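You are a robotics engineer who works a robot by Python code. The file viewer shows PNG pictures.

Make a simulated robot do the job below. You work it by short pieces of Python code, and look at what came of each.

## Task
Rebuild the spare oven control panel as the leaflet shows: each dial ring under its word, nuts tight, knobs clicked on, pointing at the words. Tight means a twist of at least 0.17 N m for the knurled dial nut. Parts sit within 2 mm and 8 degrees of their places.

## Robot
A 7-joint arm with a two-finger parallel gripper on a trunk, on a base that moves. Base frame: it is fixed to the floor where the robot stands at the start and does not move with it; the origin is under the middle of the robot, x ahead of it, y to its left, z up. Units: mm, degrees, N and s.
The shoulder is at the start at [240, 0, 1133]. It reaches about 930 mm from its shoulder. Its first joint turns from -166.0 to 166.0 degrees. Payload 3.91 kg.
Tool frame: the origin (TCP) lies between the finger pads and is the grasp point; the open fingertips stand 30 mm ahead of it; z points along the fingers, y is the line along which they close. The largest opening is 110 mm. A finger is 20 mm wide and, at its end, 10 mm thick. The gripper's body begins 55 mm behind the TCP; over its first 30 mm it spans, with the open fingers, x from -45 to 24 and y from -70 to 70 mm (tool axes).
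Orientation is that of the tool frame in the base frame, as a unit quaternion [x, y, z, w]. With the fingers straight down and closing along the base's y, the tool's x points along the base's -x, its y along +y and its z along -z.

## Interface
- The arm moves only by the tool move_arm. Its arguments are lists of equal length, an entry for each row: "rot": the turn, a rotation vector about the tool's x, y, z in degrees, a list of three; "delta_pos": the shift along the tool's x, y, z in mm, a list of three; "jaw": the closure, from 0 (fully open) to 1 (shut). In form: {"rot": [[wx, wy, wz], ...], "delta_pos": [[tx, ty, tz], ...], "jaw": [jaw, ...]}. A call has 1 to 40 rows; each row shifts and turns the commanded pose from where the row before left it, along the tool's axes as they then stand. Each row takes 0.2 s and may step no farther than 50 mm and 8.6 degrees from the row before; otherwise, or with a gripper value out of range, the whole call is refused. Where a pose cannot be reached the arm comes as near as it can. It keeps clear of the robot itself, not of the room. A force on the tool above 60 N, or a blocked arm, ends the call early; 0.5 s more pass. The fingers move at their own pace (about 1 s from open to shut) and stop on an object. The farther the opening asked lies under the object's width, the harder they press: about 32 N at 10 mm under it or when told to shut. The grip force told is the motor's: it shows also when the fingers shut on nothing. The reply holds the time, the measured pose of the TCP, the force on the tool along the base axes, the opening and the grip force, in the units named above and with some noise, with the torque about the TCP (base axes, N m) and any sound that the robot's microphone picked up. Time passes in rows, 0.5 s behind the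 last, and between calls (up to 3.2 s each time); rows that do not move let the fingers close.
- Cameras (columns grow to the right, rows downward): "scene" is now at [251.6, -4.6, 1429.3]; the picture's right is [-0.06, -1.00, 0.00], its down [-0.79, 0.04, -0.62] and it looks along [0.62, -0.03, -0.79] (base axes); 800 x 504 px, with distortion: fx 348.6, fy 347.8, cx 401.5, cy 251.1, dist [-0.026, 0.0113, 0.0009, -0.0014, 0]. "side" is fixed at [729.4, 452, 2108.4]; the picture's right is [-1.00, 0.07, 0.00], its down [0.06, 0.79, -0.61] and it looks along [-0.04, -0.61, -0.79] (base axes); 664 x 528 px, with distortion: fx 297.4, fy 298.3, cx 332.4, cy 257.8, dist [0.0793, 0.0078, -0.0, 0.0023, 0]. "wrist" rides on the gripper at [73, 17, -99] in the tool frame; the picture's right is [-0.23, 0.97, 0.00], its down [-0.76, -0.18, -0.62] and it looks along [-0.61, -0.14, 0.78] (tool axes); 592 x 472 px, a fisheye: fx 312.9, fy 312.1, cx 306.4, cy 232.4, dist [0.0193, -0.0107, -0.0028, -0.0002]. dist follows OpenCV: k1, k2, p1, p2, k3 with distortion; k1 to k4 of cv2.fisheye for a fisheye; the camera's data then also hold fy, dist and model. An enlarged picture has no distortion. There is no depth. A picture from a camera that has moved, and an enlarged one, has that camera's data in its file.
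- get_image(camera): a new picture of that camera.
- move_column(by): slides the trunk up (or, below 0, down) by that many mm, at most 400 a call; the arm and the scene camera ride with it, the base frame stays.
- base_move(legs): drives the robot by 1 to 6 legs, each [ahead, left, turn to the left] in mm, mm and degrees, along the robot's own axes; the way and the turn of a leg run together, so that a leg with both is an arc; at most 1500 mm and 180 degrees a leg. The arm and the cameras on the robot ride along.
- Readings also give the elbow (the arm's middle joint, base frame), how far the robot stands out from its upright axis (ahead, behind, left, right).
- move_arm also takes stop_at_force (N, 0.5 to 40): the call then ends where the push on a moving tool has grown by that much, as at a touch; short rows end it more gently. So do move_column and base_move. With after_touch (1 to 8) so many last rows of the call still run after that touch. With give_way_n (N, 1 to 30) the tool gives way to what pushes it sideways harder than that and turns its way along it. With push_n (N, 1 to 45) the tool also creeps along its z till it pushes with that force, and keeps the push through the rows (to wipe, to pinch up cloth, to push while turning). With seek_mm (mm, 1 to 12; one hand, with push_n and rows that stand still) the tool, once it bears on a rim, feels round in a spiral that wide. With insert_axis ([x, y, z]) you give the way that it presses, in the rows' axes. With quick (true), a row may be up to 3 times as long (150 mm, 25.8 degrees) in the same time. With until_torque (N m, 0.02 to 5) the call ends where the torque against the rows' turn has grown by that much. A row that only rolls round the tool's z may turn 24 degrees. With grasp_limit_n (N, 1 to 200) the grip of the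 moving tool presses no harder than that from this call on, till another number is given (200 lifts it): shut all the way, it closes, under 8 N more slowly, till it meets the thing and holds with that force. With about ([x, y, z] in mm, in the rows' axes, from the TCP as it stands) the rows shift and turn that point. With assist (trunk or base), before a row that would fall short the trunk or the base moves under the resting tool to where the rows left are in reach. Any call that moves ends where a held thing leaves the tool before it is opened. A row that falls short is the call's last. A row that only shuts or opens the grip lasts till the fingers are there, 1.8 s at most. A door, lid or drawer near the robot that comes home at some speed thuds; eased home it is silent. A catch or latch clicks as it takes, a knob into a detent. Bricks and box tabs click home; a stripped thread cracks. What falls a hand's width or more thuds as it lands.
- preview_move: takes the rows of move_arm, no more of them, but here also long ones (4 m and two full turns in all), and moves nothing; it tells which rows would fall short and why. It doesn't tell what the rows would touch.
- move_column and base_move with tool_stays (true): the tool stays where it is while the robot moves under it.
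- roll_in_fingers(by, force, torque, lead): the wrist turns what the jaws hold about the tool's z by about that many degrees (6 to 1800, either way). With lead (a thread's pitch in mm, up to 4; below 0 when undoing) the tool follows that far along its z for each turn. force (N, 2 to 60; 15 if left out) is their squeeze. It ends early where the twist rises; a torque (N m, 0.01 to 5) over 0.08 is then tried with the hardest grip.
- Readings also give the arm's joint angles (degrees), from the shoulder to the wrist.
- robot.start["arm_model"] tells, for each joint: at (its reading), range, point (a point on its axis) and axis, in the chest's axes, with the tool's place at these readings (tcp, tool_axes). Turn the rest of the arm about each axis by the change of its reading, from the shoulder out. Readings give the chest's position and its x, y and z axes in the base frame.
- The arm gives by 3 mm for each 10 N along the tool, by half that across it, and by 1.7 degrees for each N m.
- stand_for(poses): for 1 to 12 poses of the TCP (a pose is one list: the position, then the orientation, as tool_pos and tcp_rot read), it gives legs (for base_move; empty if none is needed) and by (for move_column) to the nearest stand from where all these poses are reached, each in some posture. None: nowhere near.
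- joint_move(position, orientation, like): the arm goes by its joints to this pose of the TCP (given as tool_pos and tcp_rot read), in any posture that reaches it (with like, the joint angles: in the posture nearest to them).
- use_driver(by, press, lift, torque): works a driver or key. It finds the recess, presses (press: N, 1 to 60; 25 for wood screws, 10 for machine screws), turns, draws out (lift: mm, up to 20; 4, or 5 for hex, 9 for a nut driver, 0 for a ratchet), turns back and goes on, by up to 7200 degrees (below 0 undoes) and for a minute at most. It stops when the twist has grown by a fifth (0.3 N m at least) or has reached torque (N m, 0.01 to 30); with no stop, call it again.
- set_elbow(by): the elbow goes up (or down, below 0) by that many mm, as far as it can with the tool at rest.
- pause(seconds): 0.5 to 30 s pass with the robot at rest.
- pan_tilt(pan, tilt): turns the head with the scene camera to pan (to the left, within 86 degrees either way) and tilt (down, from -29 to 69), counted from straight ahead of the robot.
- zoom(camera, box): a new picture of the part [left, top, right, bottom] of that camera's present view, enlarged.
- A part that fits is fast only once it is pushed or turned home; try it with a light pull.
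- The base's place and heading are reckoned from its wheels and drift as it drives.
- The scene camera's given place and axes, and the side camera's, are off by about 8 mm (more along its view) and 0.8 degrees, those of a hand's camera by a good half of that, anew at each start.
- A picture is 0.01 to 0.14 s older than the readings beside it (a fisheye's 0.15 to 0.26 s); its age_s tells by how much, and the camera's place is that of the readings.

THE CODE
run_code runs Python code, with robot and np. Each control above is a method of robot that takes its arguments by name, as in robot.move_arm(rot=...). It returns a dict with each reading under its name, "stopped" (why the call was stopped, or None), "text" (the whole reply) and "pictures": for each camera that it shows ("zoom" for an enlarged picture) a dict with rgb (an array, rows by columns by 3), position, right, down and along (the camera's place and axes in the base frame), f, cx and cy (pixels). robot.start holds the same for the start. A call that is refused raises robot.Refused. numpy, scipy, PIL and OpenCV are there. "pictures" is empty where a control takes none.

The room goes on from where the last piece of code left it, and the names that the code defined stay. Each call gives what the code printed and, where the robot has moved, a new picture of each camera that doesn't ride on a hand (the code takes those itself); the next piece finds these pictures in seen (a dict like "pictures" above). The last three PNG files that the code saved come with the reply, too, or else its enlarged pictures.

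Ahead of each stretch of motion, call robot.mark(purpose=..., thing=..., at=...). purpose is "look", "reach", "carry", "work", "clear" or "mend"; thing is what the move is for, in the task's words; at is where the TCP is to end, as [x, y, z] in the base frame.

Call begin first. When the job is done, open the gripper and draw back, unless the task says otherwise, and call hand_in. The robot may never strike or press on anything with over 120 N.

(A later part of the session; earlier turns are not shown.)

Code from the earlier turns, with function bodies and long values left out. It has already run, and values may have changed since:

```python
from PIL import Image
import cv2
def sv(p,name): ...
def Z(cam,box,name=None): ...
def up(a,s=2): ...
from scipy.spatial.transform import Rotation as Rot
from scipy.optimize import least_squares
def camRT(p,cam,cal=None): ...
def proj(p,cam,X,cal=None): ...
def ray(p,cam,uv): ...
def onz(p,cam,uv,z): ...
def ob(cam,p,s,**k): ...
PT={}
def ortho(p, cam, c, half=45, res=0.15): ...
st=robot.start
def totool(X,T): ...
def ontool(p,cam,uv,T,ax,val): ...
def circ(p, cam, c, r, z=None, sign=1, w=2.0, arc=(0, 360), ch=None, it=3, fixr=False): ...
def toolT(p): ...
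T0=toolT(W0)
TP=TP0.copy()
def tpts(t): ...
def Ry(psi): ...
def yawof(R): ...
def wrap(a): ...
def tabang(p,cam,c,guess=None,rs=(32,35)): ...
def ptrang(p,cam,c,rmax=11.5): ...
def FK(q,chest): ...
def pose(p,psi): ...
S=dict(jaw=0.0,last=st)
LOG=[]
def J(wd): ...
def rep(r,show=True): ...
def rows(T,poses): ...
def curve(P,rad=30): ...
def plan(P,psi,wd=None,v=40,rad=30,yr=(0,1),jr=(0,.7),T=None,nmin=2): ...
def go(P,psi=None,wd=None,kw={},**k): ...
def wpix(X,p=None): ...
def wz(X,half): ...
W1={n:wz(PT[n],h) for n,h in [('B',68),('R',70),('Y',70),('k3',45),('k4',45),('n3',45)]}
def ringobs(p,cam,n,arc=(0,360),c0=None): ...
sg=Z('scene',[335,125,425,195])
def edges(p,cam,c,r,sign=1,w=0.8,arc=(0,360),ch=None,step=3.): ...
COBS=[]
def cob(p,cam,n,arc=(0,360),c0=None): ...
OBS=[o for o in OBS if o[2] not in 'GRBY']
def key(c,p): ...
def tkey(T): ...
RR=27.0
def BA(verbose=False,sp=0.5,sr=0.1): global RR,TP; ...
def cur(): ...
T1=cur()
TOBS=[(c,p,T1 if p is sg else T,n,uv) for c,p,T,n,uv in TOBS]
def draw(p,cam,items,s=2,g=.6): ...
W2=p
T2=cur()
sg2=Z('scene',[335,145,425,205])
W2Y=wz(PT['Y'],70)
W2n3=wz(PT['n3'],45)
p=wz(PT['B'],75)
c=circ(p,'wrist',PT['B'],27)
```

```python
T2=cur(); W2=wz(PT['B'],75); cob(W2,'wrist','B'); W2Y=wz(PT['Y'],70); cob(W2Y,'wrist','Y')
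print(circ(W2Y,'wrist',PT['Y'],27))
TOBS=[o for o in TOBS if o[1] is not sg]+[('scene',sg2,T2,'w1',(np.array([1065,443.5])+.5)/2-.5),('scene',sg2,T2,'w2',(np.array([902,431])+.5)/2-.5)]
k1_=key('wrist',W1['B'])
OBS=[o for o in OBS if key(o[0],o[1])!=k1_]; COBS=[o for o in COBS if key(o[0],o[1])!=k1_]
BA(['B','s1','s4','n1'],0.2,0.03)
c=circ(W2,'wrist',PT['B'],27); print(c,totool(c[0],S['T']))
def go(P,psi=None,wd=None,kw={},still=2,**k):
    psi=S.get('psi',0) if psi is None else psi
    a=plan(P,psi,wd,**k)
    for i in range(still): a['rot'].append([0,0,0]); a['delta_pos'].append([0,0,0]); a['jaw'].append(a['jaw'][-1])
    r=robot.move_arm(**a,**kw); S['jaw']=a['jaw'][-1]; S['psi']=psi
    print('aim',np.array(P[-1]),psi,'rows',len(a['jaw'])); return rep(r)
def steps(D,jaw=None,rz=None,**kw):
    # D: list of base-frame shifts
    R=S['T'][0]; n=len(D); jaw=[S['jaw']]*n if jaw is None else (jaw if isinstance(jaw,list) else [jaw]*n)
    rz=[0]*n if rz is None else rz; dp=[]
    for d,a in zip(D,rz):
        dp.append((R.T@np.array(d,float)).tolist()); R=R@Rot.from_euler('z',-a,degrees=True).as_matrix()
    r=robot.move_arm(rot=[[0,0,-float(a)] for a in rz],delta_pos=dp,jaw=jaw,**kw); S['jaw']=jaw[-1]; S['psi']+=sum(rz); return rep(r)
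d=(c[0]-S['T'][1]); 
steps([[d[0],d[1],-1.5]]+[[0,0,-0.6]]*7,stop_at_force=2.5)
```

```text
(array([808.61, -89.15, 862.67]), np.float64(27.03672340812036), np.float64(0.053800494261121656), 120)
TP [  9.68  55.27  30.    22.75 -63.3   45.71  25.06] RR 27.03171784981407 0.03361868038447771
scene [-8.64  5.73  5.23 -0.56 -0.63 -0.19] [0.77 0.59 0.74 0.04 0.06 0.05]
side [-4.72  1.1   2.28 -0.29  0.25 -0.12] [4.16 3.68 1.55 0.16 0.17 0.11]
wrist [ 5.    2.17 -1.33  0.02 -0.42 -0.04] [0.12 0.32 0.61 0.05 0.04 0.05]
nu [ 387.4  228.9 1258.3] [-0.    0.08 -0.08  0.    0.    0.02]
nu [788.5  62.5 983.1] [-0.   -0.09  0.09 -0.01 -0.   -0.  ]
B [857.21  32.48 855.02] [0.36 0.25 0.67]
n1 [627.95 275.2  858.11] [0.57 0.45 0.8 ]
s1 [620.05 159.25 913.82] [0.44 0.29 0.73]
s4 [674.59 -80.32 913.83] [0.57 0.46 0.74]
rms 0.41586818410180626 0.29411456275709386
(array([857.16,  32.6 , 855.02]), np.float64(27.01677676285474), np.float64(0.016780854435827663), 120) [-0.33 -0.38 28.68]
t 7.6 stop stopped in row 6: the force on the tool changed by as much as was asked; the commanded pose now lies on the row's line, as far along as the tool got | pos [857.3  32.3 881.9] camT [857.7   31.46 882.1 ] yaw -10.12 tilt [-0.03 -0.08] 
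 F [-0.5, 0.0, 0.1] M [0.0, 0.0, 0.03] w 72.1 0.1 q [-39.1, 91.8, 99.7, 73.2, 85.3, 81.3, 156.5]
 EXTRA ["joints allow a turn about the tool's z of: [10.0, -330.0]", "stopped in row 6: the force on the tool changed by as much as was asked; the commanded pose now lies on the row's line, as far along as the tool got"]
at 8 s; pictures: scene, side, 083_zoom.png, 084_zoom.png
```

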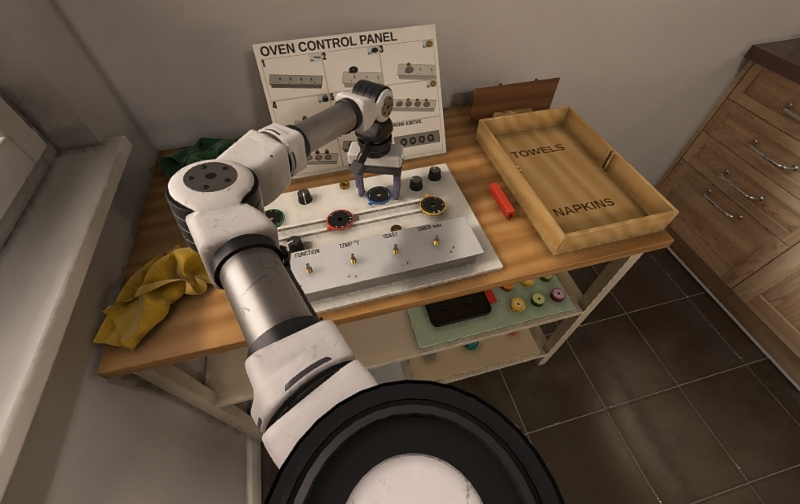

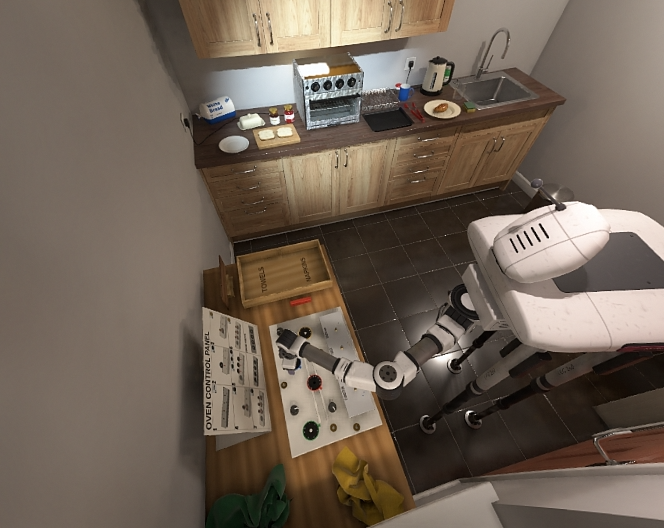

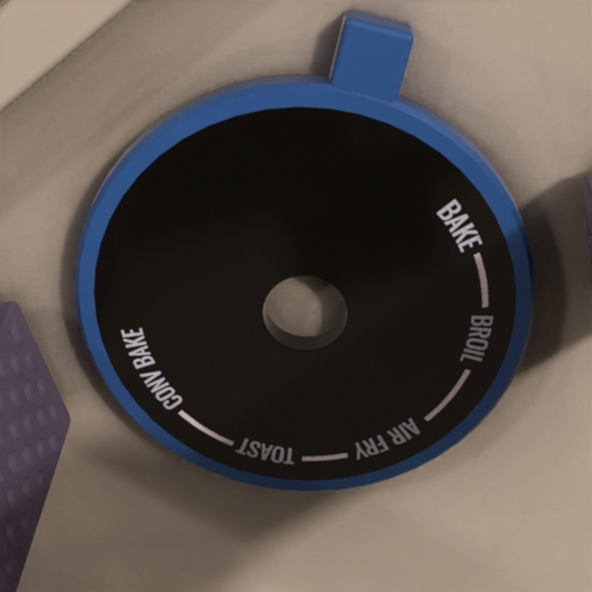

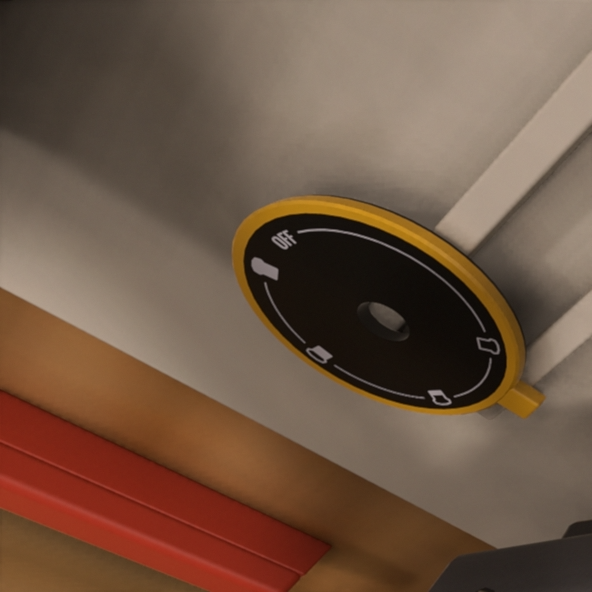

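```python
steps([[0,0,0]]*4,jaw=J(45),grasp_limit_n=16)
def ring3d(p,c0,R0=None):
    # free 3D pose of the black face from its edge
    R0=R0 or RR-0.015
    c=np.array(c0,float); Rc,t=camRT(p,'wrist')
    for i in range(3):
        c,r,e,k=circ(p,'wrist',c,27,w=2.2,it=3); cc,rr=c.copy(),r; c=t+(c-t)*R0/r
    uv=edges(p,'wrist',cc,rr); t,d=ray(p,'wrist',uv)
    def F(x):
        n=np.array([x[3],x[4],1]); s=((x[:3]-t)@n)/(d@n); return np.linalg.norm(t+d*s[:,None]-x[:3],axis=1)-R0
    s=least_squares(F,np.r_[c,0,0],loss='cauchy',f_scale=.08)
    return c,s.x[:3],np.degrees(s.x[3:])
def tip(z=27): return S['T'][1]+S['T'][0]@[0,0,z]
p=wz(tip(27)+[-3,2,0],80); c,c3,tl=ring3d(p,tip(27)); print(c,c3,tl,totool(c,S['T']),tabang(p,'wrist',c,142))
Image.fromarray(ortho(p,'wrist',c,42,.1)).save('a.png')
```

```text
t 9.4 stop None | pos [857.3  32.4 881.9] camT [856.99  32.09 881.15] yaw -9.58 tilt [-0.08 -0.09] 
 F [0.0, -0.2, -0.1] M [-0.02, 0.02, 0.0] w 56.6 14.1 q [-39.1, 91.8, 99.7, 73.3, 85.3, 81.3, 156.0]
 EXTRA ['mean force: [0.08, 0.11, 0.09]', "joints allow a turn about the tool's z of: [10.0, -330.0]"]
[857.18  31.87 854.54] [857.16  31.9  854.62] [0.21 0.13] [-0.26 -0.14 26.61] (np.float64(142.34379189629777), np.float64(12.9875))
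at 9 s; pictures: scene, side, a.png
```

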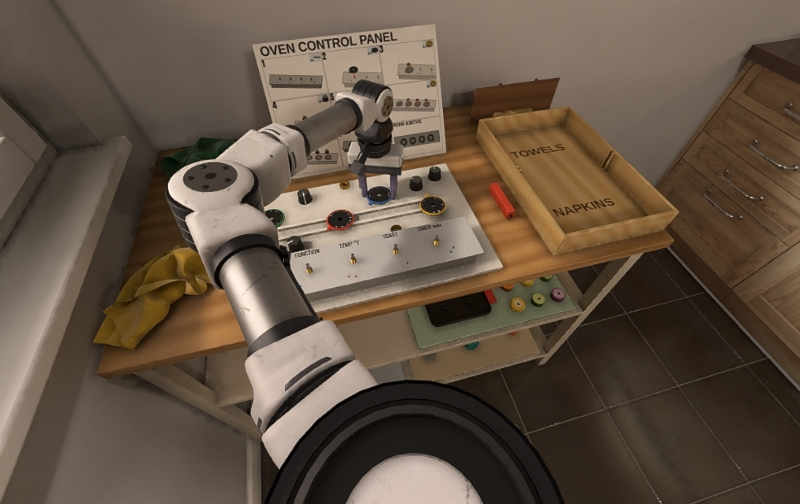

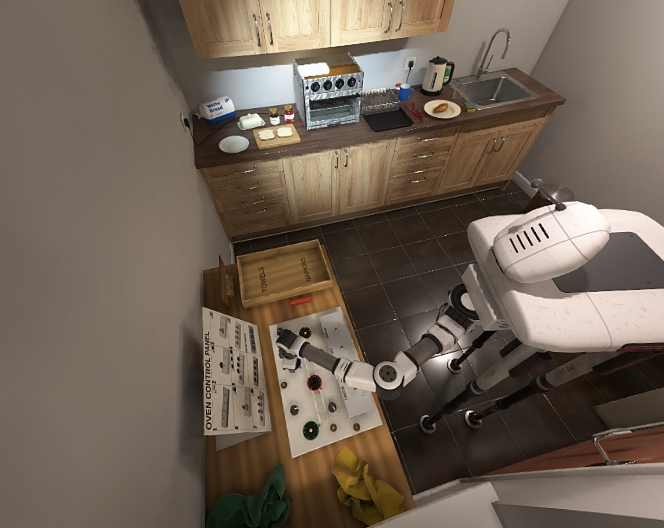

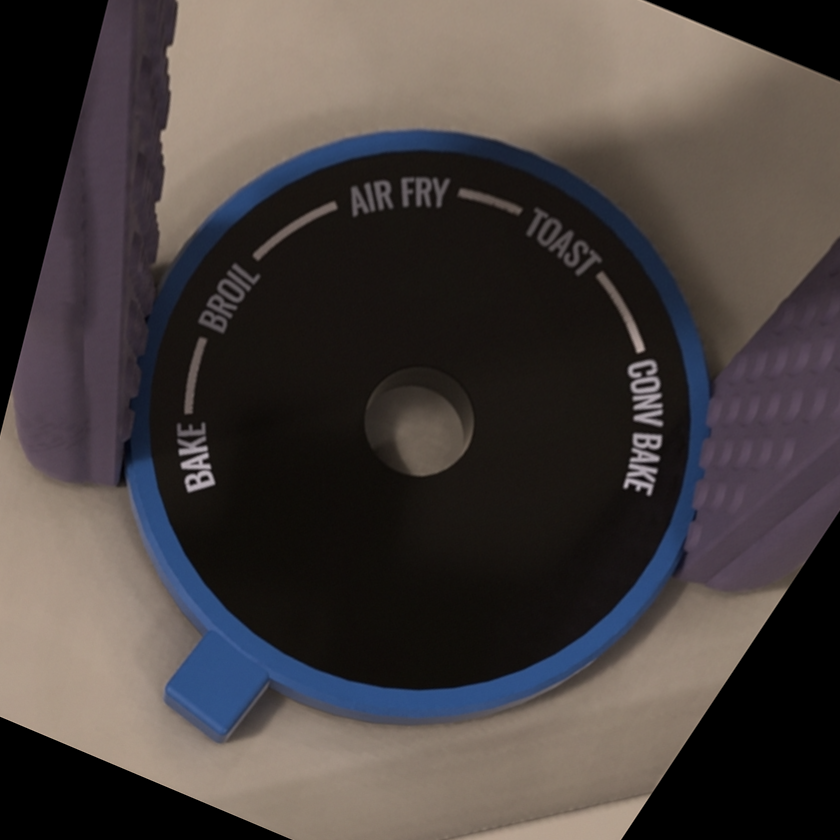

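```python
print([ (yawof(Rot.from_quat(r['tcp_rot']).as_matrix()).round(2),round(yawof(T[0]),2)) for r,T in LOG])
robot.mark(purpose='carry',thing='blue FUNCTION dial ring',at=[620,159,920])
s=PT['s1']; t=S['T'][1]
go([[t[0],t[1],935],[s[0]+15,s[1]-8,968],[s[0]-.25,s[1]+.15,950]],-3.8,rad=35)
def pinpix(p,cam,X,col,rad=4.5):
    uv=proj(p,cam,X); R,t=camRT(p,cam); k=rad*p['f']/((X-t)@R[:,2])
    hsv=cv2.cvtColor(p['rgb'],cv2.COLOR_RGB2HSV).astype(float); H={'b':108,'r':3,'y':19,'g':65}[col]
    yy,xx=np.mgrid[:hsv.shape[0],:hsv.shape[1]]
    m=(abs((hsv[...,0]-H+90)%180-90)<(22 if col in 'bg' else 10))&(hsv[...,1]>{'b':45,'g':75,'r':125,'y':130}[col])&(np.hypot(xx-uv[0],yy-uv[1])<k*1.3)
    n,lab,stt,cen=cv2.connectedComponentsWithStats(m.astype(np.uint8))
    if n<2: return None,0
    i=1+stt[1:,4].argmax(); return cen[i],stt[i,4]*(rad/k)**2
def pins(names,show=None):
    out={};ims=[]
    for n in names:
        p=wz(PT[n],42); uv,a=pinpix(p,'wrist',PT[n],n[0]); im=p['rgb'].copy()
        if uv is not None:
            d=onz(p,'wrist',uv,PT[n][2])-PT[n]; print(n,'off',d[:2],'area %.1f'%a); out[n]=(d,p,uv); cv2.circle(im,tuple(int(round(v)) for v in uv),2,(255,255,255),-1)
        ims.append(im)
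    if show: Image.fromarray(np.hstack(ims[::2])).save(show)
    return out
o=pins(['b1','b2','r1','r2'],'b.png')
p=wz(tip(27)+[-3,2,0],80); c,c3,tl=ring3d(p,tip(27)); print(c,c3,tl,totool(c,S['T']),tabang(p,'wrist',c,147))
Image.fromarray(ortho(p,'wrist',c,42,.1)).save('a.png')
Image.fromarray(up(S['W']['rgb'])).save('c.png')
```

```text
[(np.float64(-10.1), np.float64(-10.17)), (np.float64(-10.1), np.float64(-10.11)), (np.float64(-10.1), np.float64(-10.1)), (np.float64(-10.1), np.float64(-10.12)), (np.float64(-9.52), np.float64(-9.58))]
aim [619.8 159.4 950. ] -3.8 rows 13
t 12.1 stop None | pos [620.3 158.5 949.5] camT [618.95 160.21 950.9 ] yaw -4.22 tilt [0.04 0.12] 
 F [-0.9, 0.4, 0.1] M [0.03, 0.02, -0.04] w 56.6 14.1 q [-83.5, 100.8, 92.7, 121.7, 82.2, 82.2, 146.9]
 EXTRA ['mean force: [0.1, -0.19, -0.8]', "joints allow a turn about the tool's z of: [20.0, -190.0]"]
b1 off [ 3.38 -2.87] area 12.4
b2 off [-1.13  1.04] area 10.3
r1 off [-1.08  0.78] area 12.7
r2 off [-0.91  0.8 ] area 13.2
[619.24 160.12 924.27] [619.2  160.13 924.36] [ 0.11 -0.08] [-0.28 -0.13 26.64] (np.float64(147.7379978630086), np.float64(13.125))
at 12 s; pictures: scene, side, b.png, a.png, c.png
```

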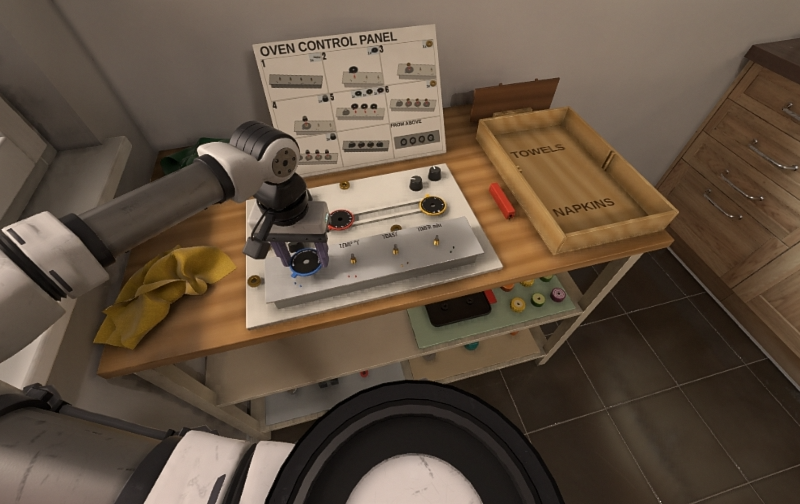

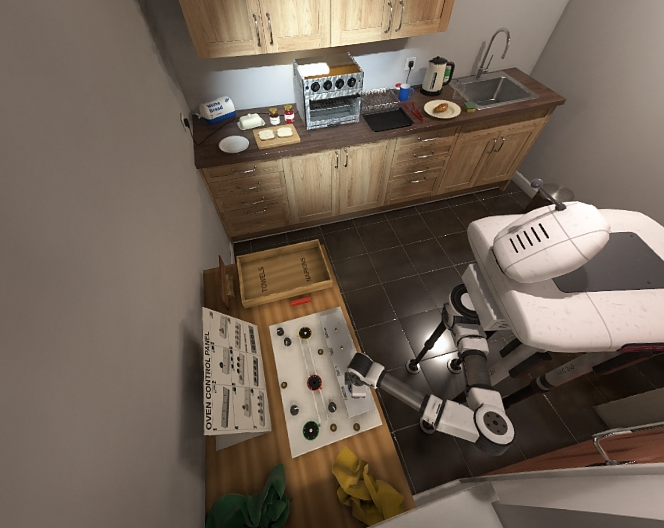

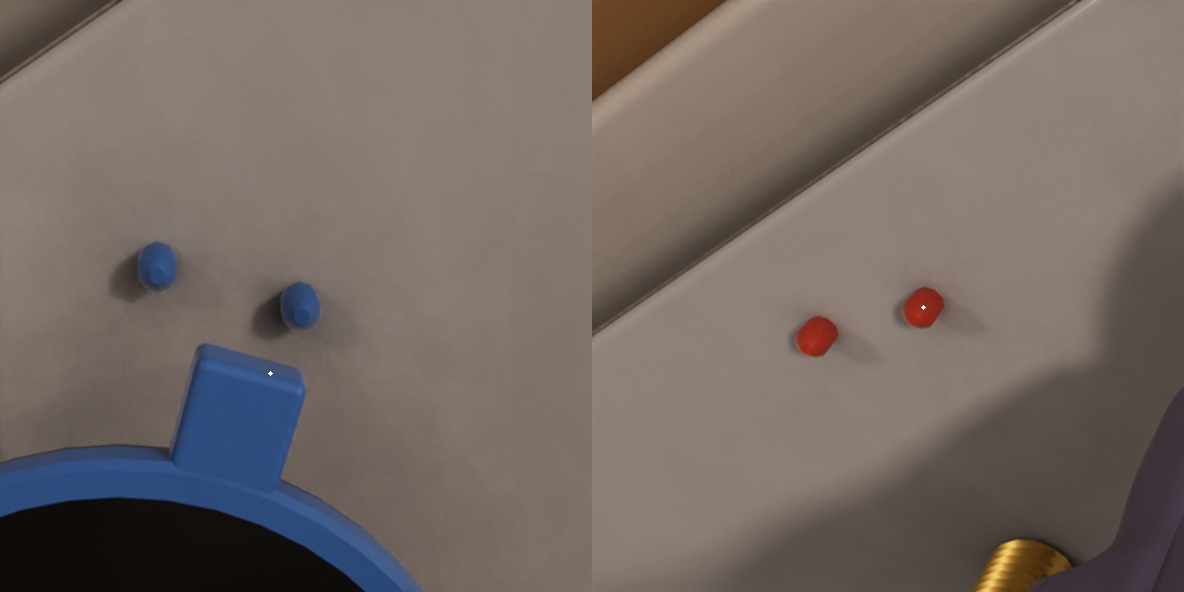

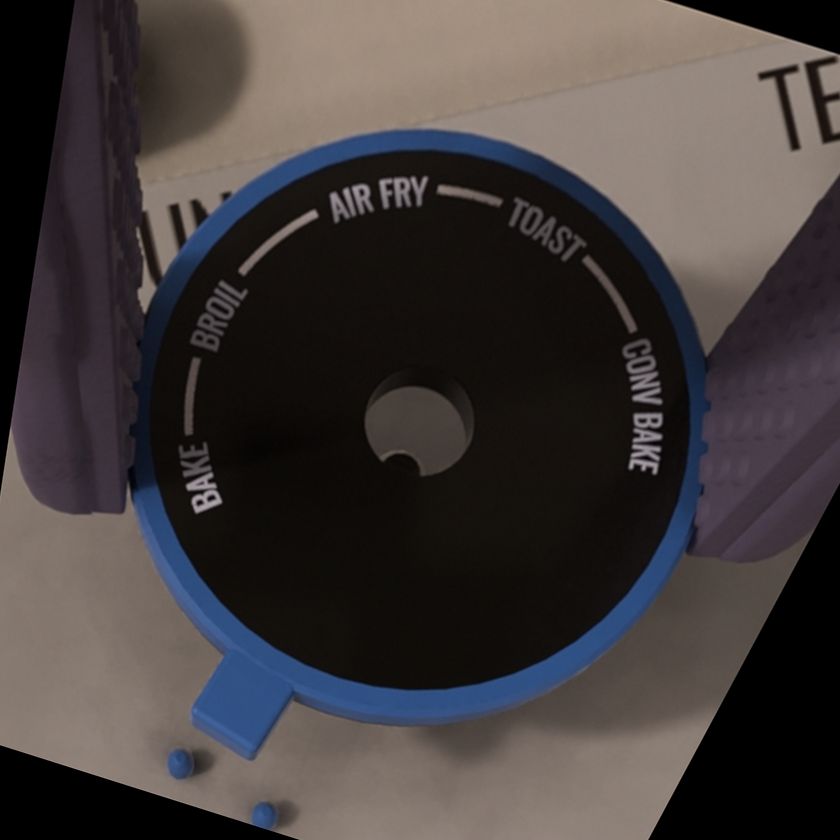

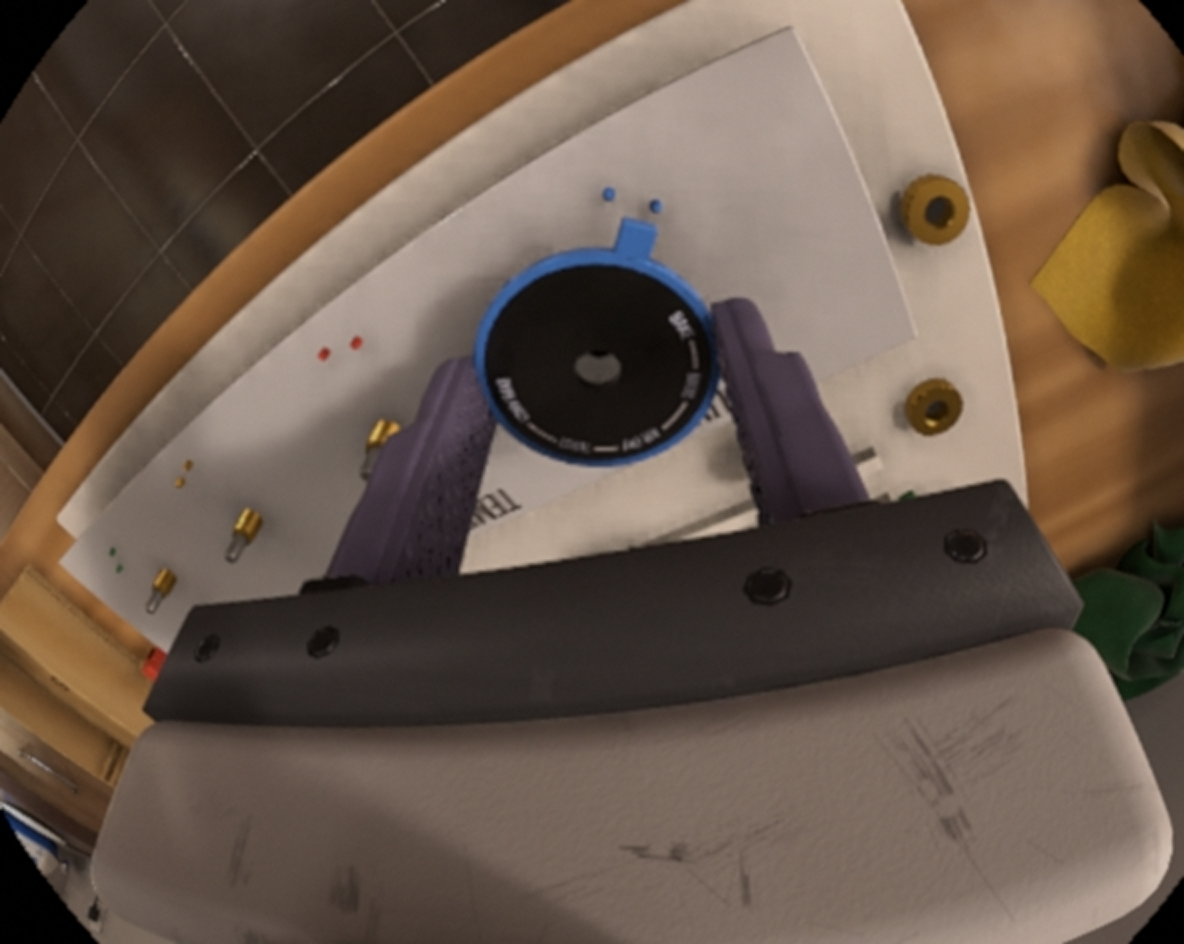

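```python
print(S['last']['elbow'],S['last']['stands out'])
def pinpix(p,cam,X,col,rad=4.5):
    uv=proj(p,cam,X); R,t=camRT(p,cam); k=p['f']/((X-t)@R[:,2])
    hsv=cv2.cvtColor(p['rgb'],cv2.COLOR_RGB2HSV).astype(float); H={'b':108,'r':3,'y':19,'g':65}[col]
    m=(abs((hsv[...,0]-H+90)%180-90)<(22 if col in 'bg' else 10))&(hsv[...,1]>{'b':45,'g':75,'r':125,'y':130}[col])
    n,lab,stt,cen=cv2.connectedComponentsWithStats(m.astype(np.uint8))
    ok=[i for i in range(1,n) if 6<stt[i,4]/k**2<26 and np.linalg.norm(cen[i]-uv)<rad*k]
    if not ok: return None,0
    return cen[ok[0]],stt[ok[0],4]/k**2
o=pins(['b1','b2','r1','r2','y1','y2'])
for n,(d,p_,uv) in o.items(): OBS.append(('wrist',p_,n,uv))
W3={n:wz(PT[n],42) for n in ['s3','n1','n2','cFL']}
Image.fromarray(np.vstack([np.hstack([W3[n]['rgb'] for n in ['s3','n1']]),np.hstack([W3[n]['rgb'] for n in ['n2','cFL']])])).save('a.png')
e1=Z('side',[380,380,664,528]); sv(e1,'b.png'); e2=Z('scene',[0,100,300,400]); sv(e2,'c.png')
```

```text
[314.0, 349.6, 1198.6] [671.0, 340.0, 421.0, 340.0]
b1 off [-1.17  1.05] area 10.4
b2 off [-1.13  1.03] area 10.3
r1 off [-1.08  0.78] area 12.7
r2 off [-0.92  0.81] area 13.3
y1 off [-1.    0.51] area 16.5
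y2 off [-1.    0.49] area 16.6
at 12 s; pictures: a.png, b.png, c.png
```

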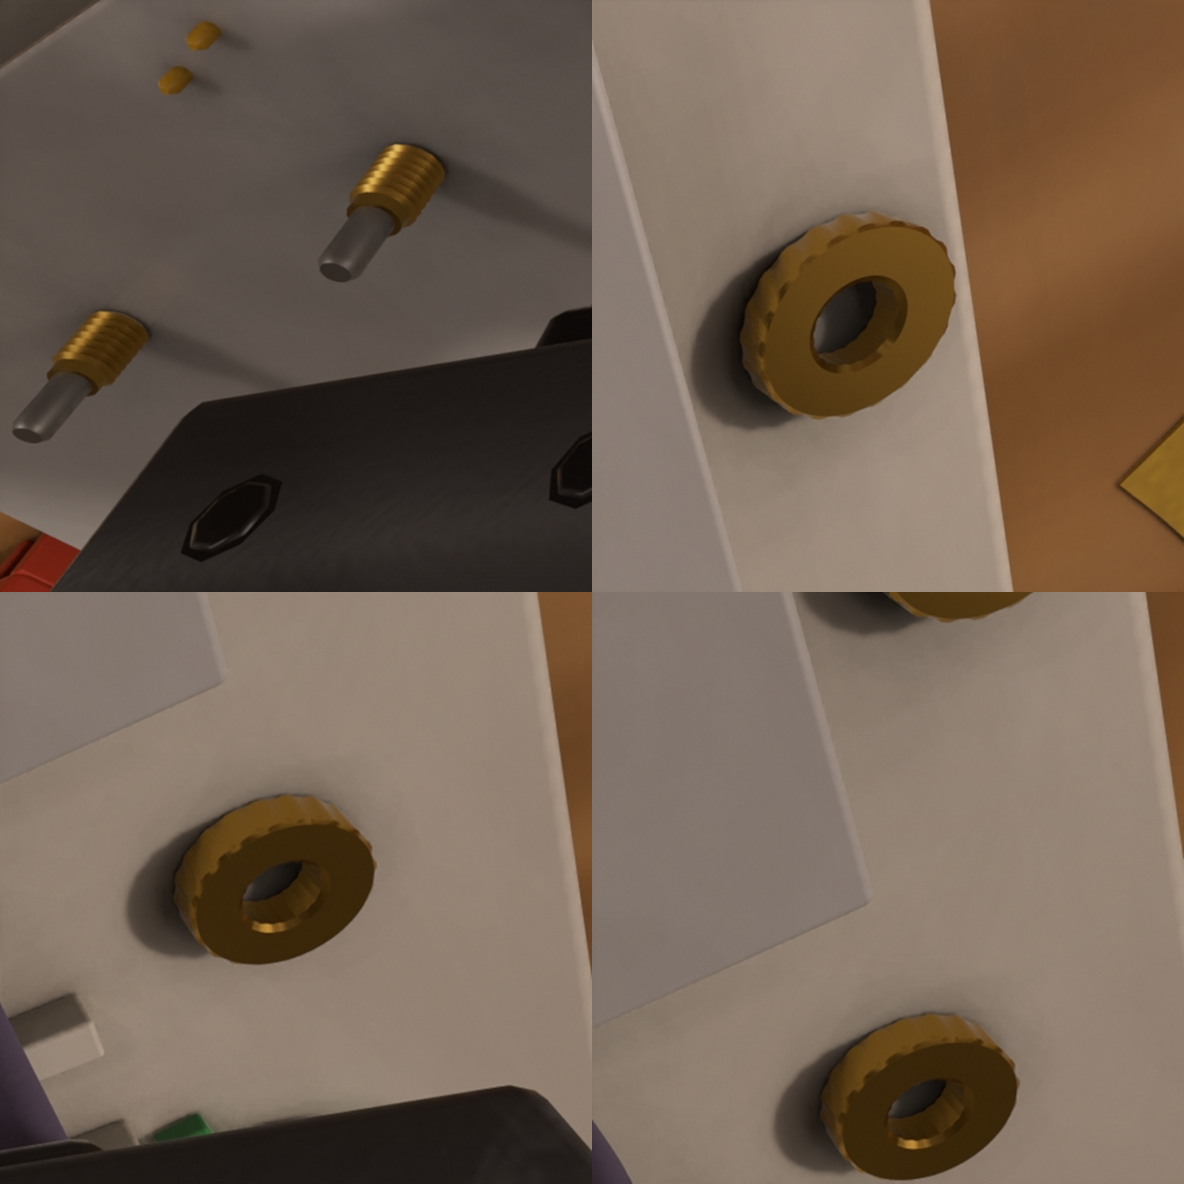

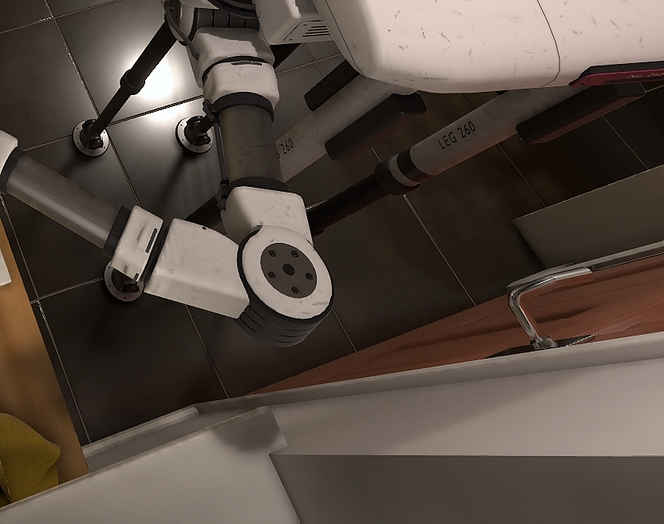

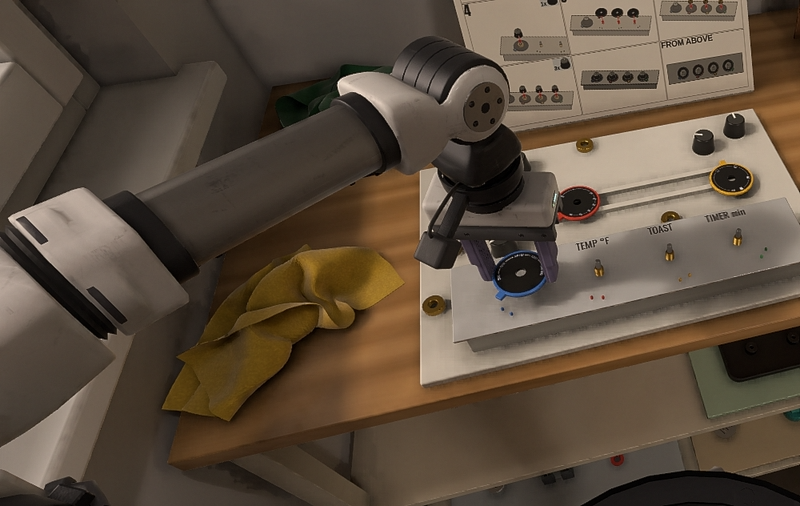

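```python
ob('wrist',W3['s3'],1,s3=(335,272),s4=(30,435)); ob('wrist',W3['n1'],1,n1=(266,326)); ob('wrist',W3['n2'],1,n2=(286,306),cFL=(223,89)); ob('wrist',W3['cFL'],1,cFL=(277,310))
BA(['s1','s2','s3','s4','b1','b2','cFL','B'],0.7,0.1)
print([onz(e1,'side',uv,1200) for uv in [(230,400),(400,372),(560,347)]],onz(e1,'side',(270,407),1000))
def locoff(names):
    o=pins(names); return np.mean([v[0] for v in o.values()],0)
off=locoff(['b1','b2','r1','r2'])
p=wz(tip(27)+[-3,2,0],80); c,c3,tl=ring3d(p,tip(27)); d=PT['s1']+off-c; print('corr',d,totool(c,S['T']))
if np.linalg.norm(d[:2])<1:
    steps([[d[0],d[1],-4]]+[[0,0,-4.5]]*2+[[0,0,-3]]*4+[[0,0,-1.5]]*2+[[0,0,-1]]*6,rz=[0.4]+[0]*14,stop_at_force=3)
```

```text
TP [  9.68  55.25  30.    22.83 -63.22  45.7   25.06] RR 27.030357015423355 0.05972595350175446
scene [-9.21  6.6   4.96 -0.5  -0.6  -0.16] [1.02 0.95 1.27 0.07 0.08 0.07]
side [-3.31  0.7   2.47 -0.31  0.22 -0.06] [4.2  3.8  2.44 0.17 0.17 0.12]
wrist [ 5.09  2.01 -1.27 -0.03 -0.47  0.02] [0.16 0.38 0.62 0.1  0.07 0.06]
nu [ 387.4  228.9 1258.3] [-0.37  0.55 -0.18 -0.01 -0.    0.06]
nu [ 547.7  181.9 1050.3] [ 0.9  -0.74 -0.28 -0.03  0.02  0.01]
nu [788.5  62.5 983.1] [-0.42  0.04  0.58 -0.03 -0.01 -0.02]
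B [856.77  32.57 855.51] [0.75 0.6  0.89]
b1 [594.3  182.79 892.53] [0.57 0.5  0.84]
b2 [587.68 172.32 892.54] [0.56 0.49 0.84]
cFL [653.89 250.17 889.99] [0.66 0.57 0.92]
s1 [619.62 159.5  914.26] [0.6  0.51 0.83]
s2 [637.65  79.66 914.26] [0.62 0.53 0.83]
s3 [655.79  -0.24 914.28] [0.61 0.59 0.83]
s4 [674.09 -79.95 914.26] [0.68 0.73 0.83]
rms 0.4164930557050456 0.3047660311288031
big scene n2 [-1.98 -0.12]
[array([ 395.19,  438.18, 1200.  ]), array([ 221.03,  428.69, 1200.  ]), array([  51.65,  420.52, 1200.  ])] [ 276.32  445.48 1000.  ]
b1 off [-0.85  0.75] area 10.2
b2 off [-0.8   0.77] area 10.2
r1 off [-0.76  0.67] area 12.7
r2 off [-0.8   0.63] area 13.2
corr [ -0.42   0.13 -10.01] [-0.28 -0.17 26.64]
t 15.1 stop stopped in row 12: the force on the tool changed by as much as was asked; the commanded pose now lies on the row's line, as far along as the tool got | pos [620.5 159.8 922. ] camT [619.34 159.08 921.99] yaw -3.71 tilt [0.1  0.08] 
 F [0.0, 0.2, -0.3] M [0.0, 0.03, 0.01] w 56.6 14.2 q [-82.9, 99.0, 96.1, 121.7, 85.6, 80.2, 145.8]
 EXTRA ["joints allow a turn about the tool's z of: [20.0, -310.0]", "stopped in row 12: the force on the tool changed by as much as was asked; the commanded pose now lies on the row's line, as far along as the tool got"]
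at 15 s; pictures: scene, side, 117_zoom.png, 118_zoom.png, 119_zoom.png
```

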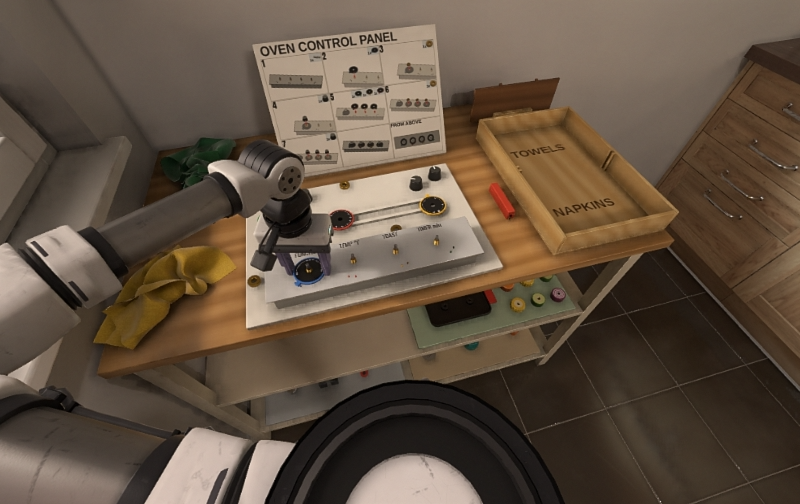

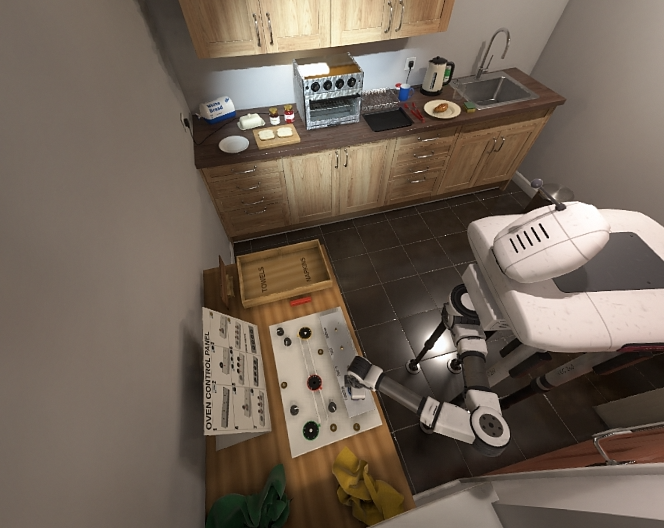

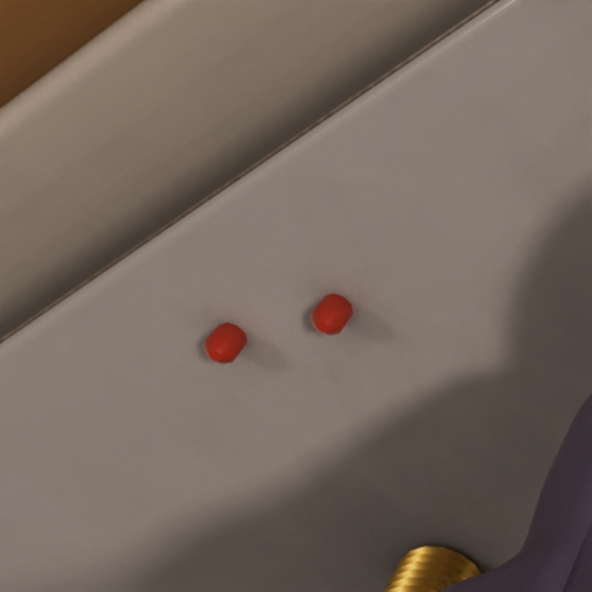

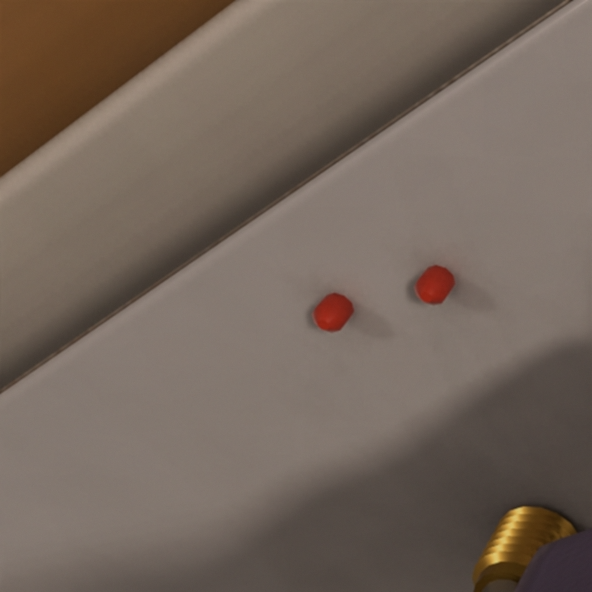

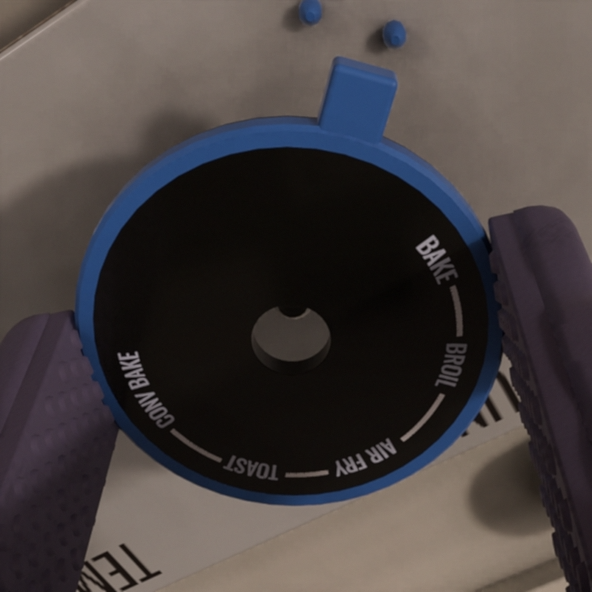

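```python
print(S['last']['elbow'])
p=wz(tip(27)+[-3,2,0],80); c,c3,tl=ring3d(p,tip(27)); print(c,c3,tl,totool(c,S['T']))
Image.fromarray(up(p['rgb'])).save('a.png'); sv(Z('scene',[280,250,340,295]),'b.png')
```

```text
[319.8, 346.9, 1187.3]
[619.61 158.94 895.43] [619.61 158.95 895.45] [0.05 0.06] [-0.24 -0.16 26.56]
at 15 s; pictures: a.png, b.png
```

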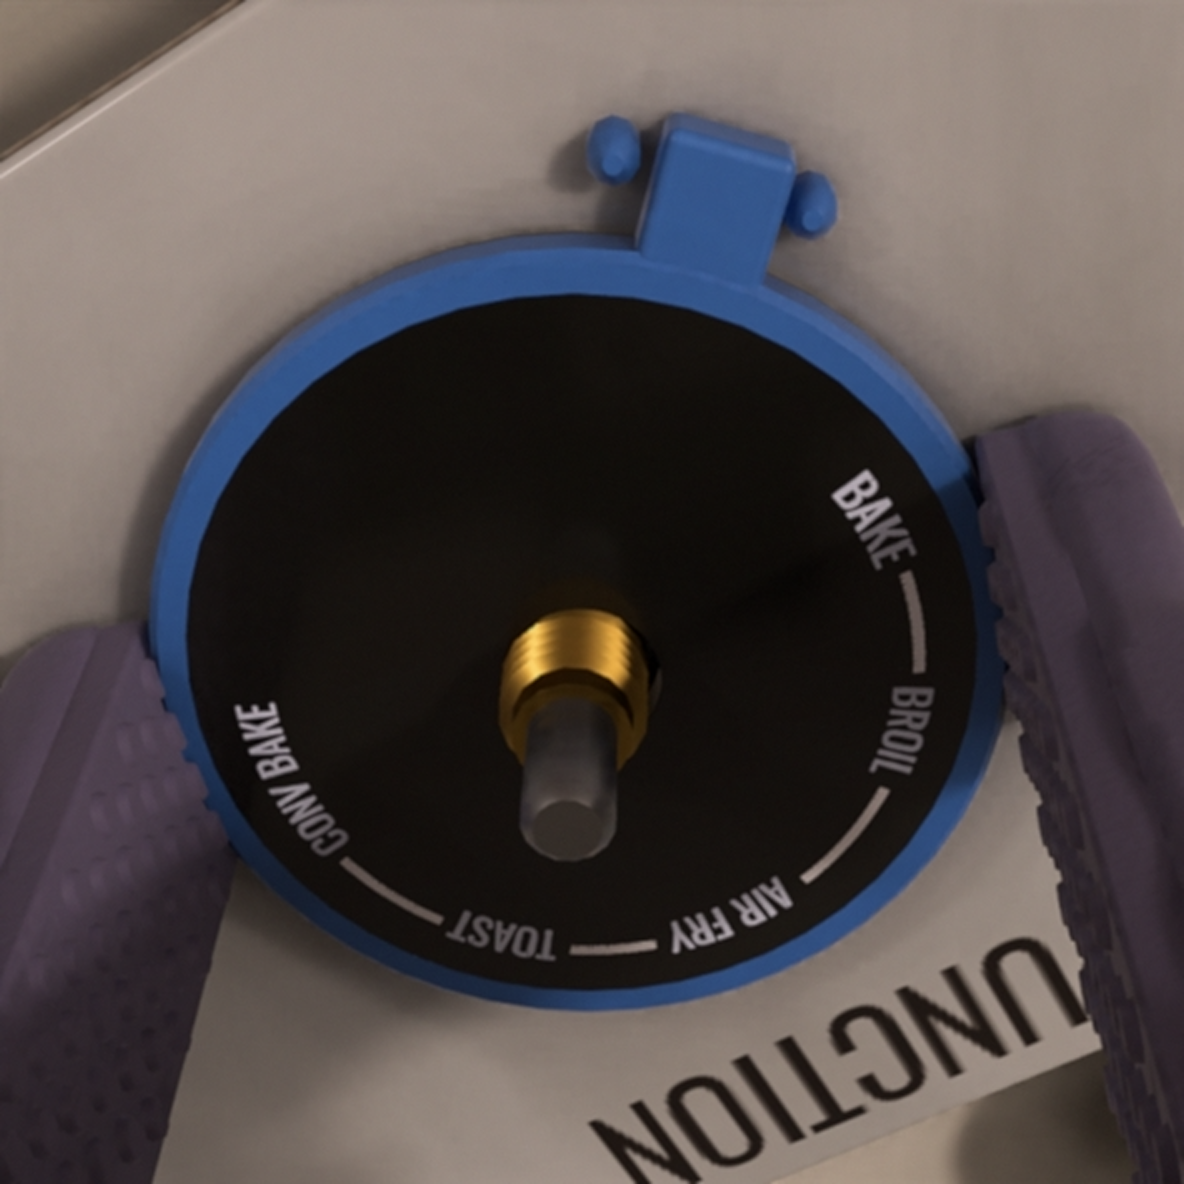

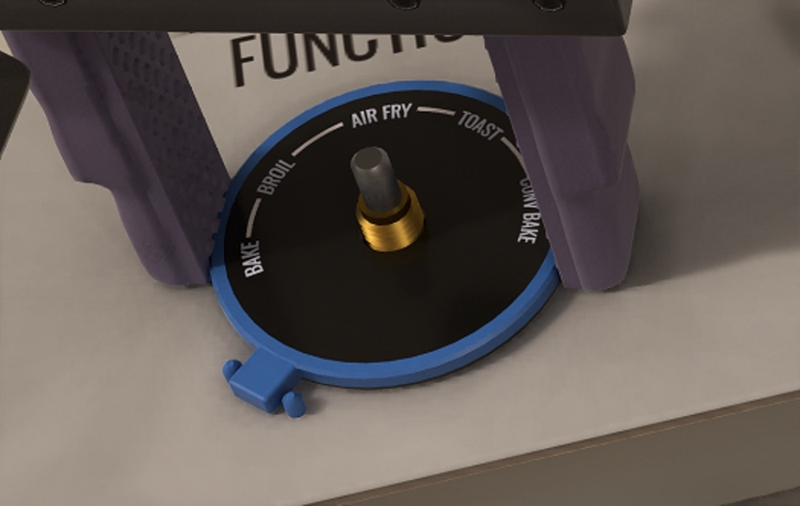

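```python
for z in [950,1000,1050,1100]:
    a=onz(e1,'side',(270,407),z); b=onz(e2,'scene',(215,62),z); print(z,a,b,np.degrees(np.arctan2(*(b-a)[1::-1])))
def go(P,psi=None,wd=None,kw={},still=2,pre=None,**k):
    psi=S.get('psi',0) if psi is None else psi
    if pre is not None: S['jaw']=J(pre)
    a=plan(P,psi,wd,**k)
    if pre is not None:
        for i in range(2): a['rot'].insert(0,[0,0,0]); a['delta_pos'].insert(0,[0,0,0]); a['jaw'].insert(0,J(pre))
    for i in range(still): a['rot'].append([0,0,0]); a['delta_pos'].append([0,0,0]); a['jaw'].append(a['jaw'][-1])
    r=robot.move_arm(**a,**kw); S['jaw']=a['jaw'][-1]; S['psi']=psi
    print('aim',np.array(P[-1]),psi,'rows',len(a['jaw'])); rep(r); print(' elbow',r['elbow'],r['stands out']); return r
```

```text
950 [255.69 445.24 950.  ] [986.5  620.73 950.  ] 13.502665323678308
1000 [ 276.32  445.48 1000.  ] [ 908.45  555.45 1000.  ] 9.868594778794954
1050 [ 296.95  445.72 1050.  ] [ 830.4   490.17 1050.  ] 4.7628848076715515
1100 [ 317.58  445.96 1100.  ] [ 752.35  424.89 1100.  ] -2.7748738179013523
at 15 s; pictures: none, as the robot has not moved
```

```python
t=S['T'][1].copy()
robot.mark(purpose='clear',thing='blue FUNCTION dial ring',at=t.tolist())
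steps([[0,0,0]],jaw=J(68))
n=PT['n1']
robot.mark(purpose='reach',thing='knurled dial nut',at=[n[0],n[1],882])
go([[t[0],t[1],965],[n[0],n[1],965],[n[0],n[1],897]],103,37,rad=35,yr=(0.1,0.82),jr=(0.2,0.7))
p=wz(PT['n1'],50); Image.fromarray(np.hstack([p['rgb'],ortho(p,'wrist',PT['n1'],29.62,.1)])).save('a.png')
Image.fromarray(up(S['W']['rgb'])).save('c.png')
sb=Z('scene',[280,250,340,295]); sv(sb,'b.png'); print(circ(sb,'scene',[*PT['s1'][:2],894.2],27))
```

```text
t 15.8 stop None | pos [620.5 159.8 922. ] camT [619.33 159.05 921.99] yaw -3.72 tilt [0.09 0.07] 
 F [0.2, -0.7, 0.6] M [0.03, 0.01, 0.0] w 67.9 0.1 q [-83.0, 99.0, 96.1, 121.7, 85.6, 80.2, 145.9]
 EXTRA ['mean force: [-0.25, -0.08, -0.07]', "joints allow a turn about the tool's z of: [20.0, -310.0]"]
aim [627.66 275.36 897.  ] 103 rows 22
t 20.3 stop None | pos [627.6 276.2 895.5] camT [628.48 275.8  897.47] yaw 102.89 tilt [ 0.11 -0.1 ] 
 F [0.4, 0.2, -0.9] M [0.0, 0.0, -0.07] w 38.8 0.2 q [-87.8, 101.9, 103.5, 108.6, 82.6, 73.5, 58.8]
 EXTRA ['mean force: [0.37, 0.13, -0.11]', "joints allow a turn about the tool's z of: [110.0, -200.0]"]
 elbow [287.5, 353.2, 1199.9] [688.0, 340.0, 420.0, 340.0]
(array([621.2 , 160.39, 894.2 ]), np.float64(27.151028643209834), np.float64(0.01841142373455007), 120)
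at 20 s; pictures: scene, side, a.png, c.png, b.png
```

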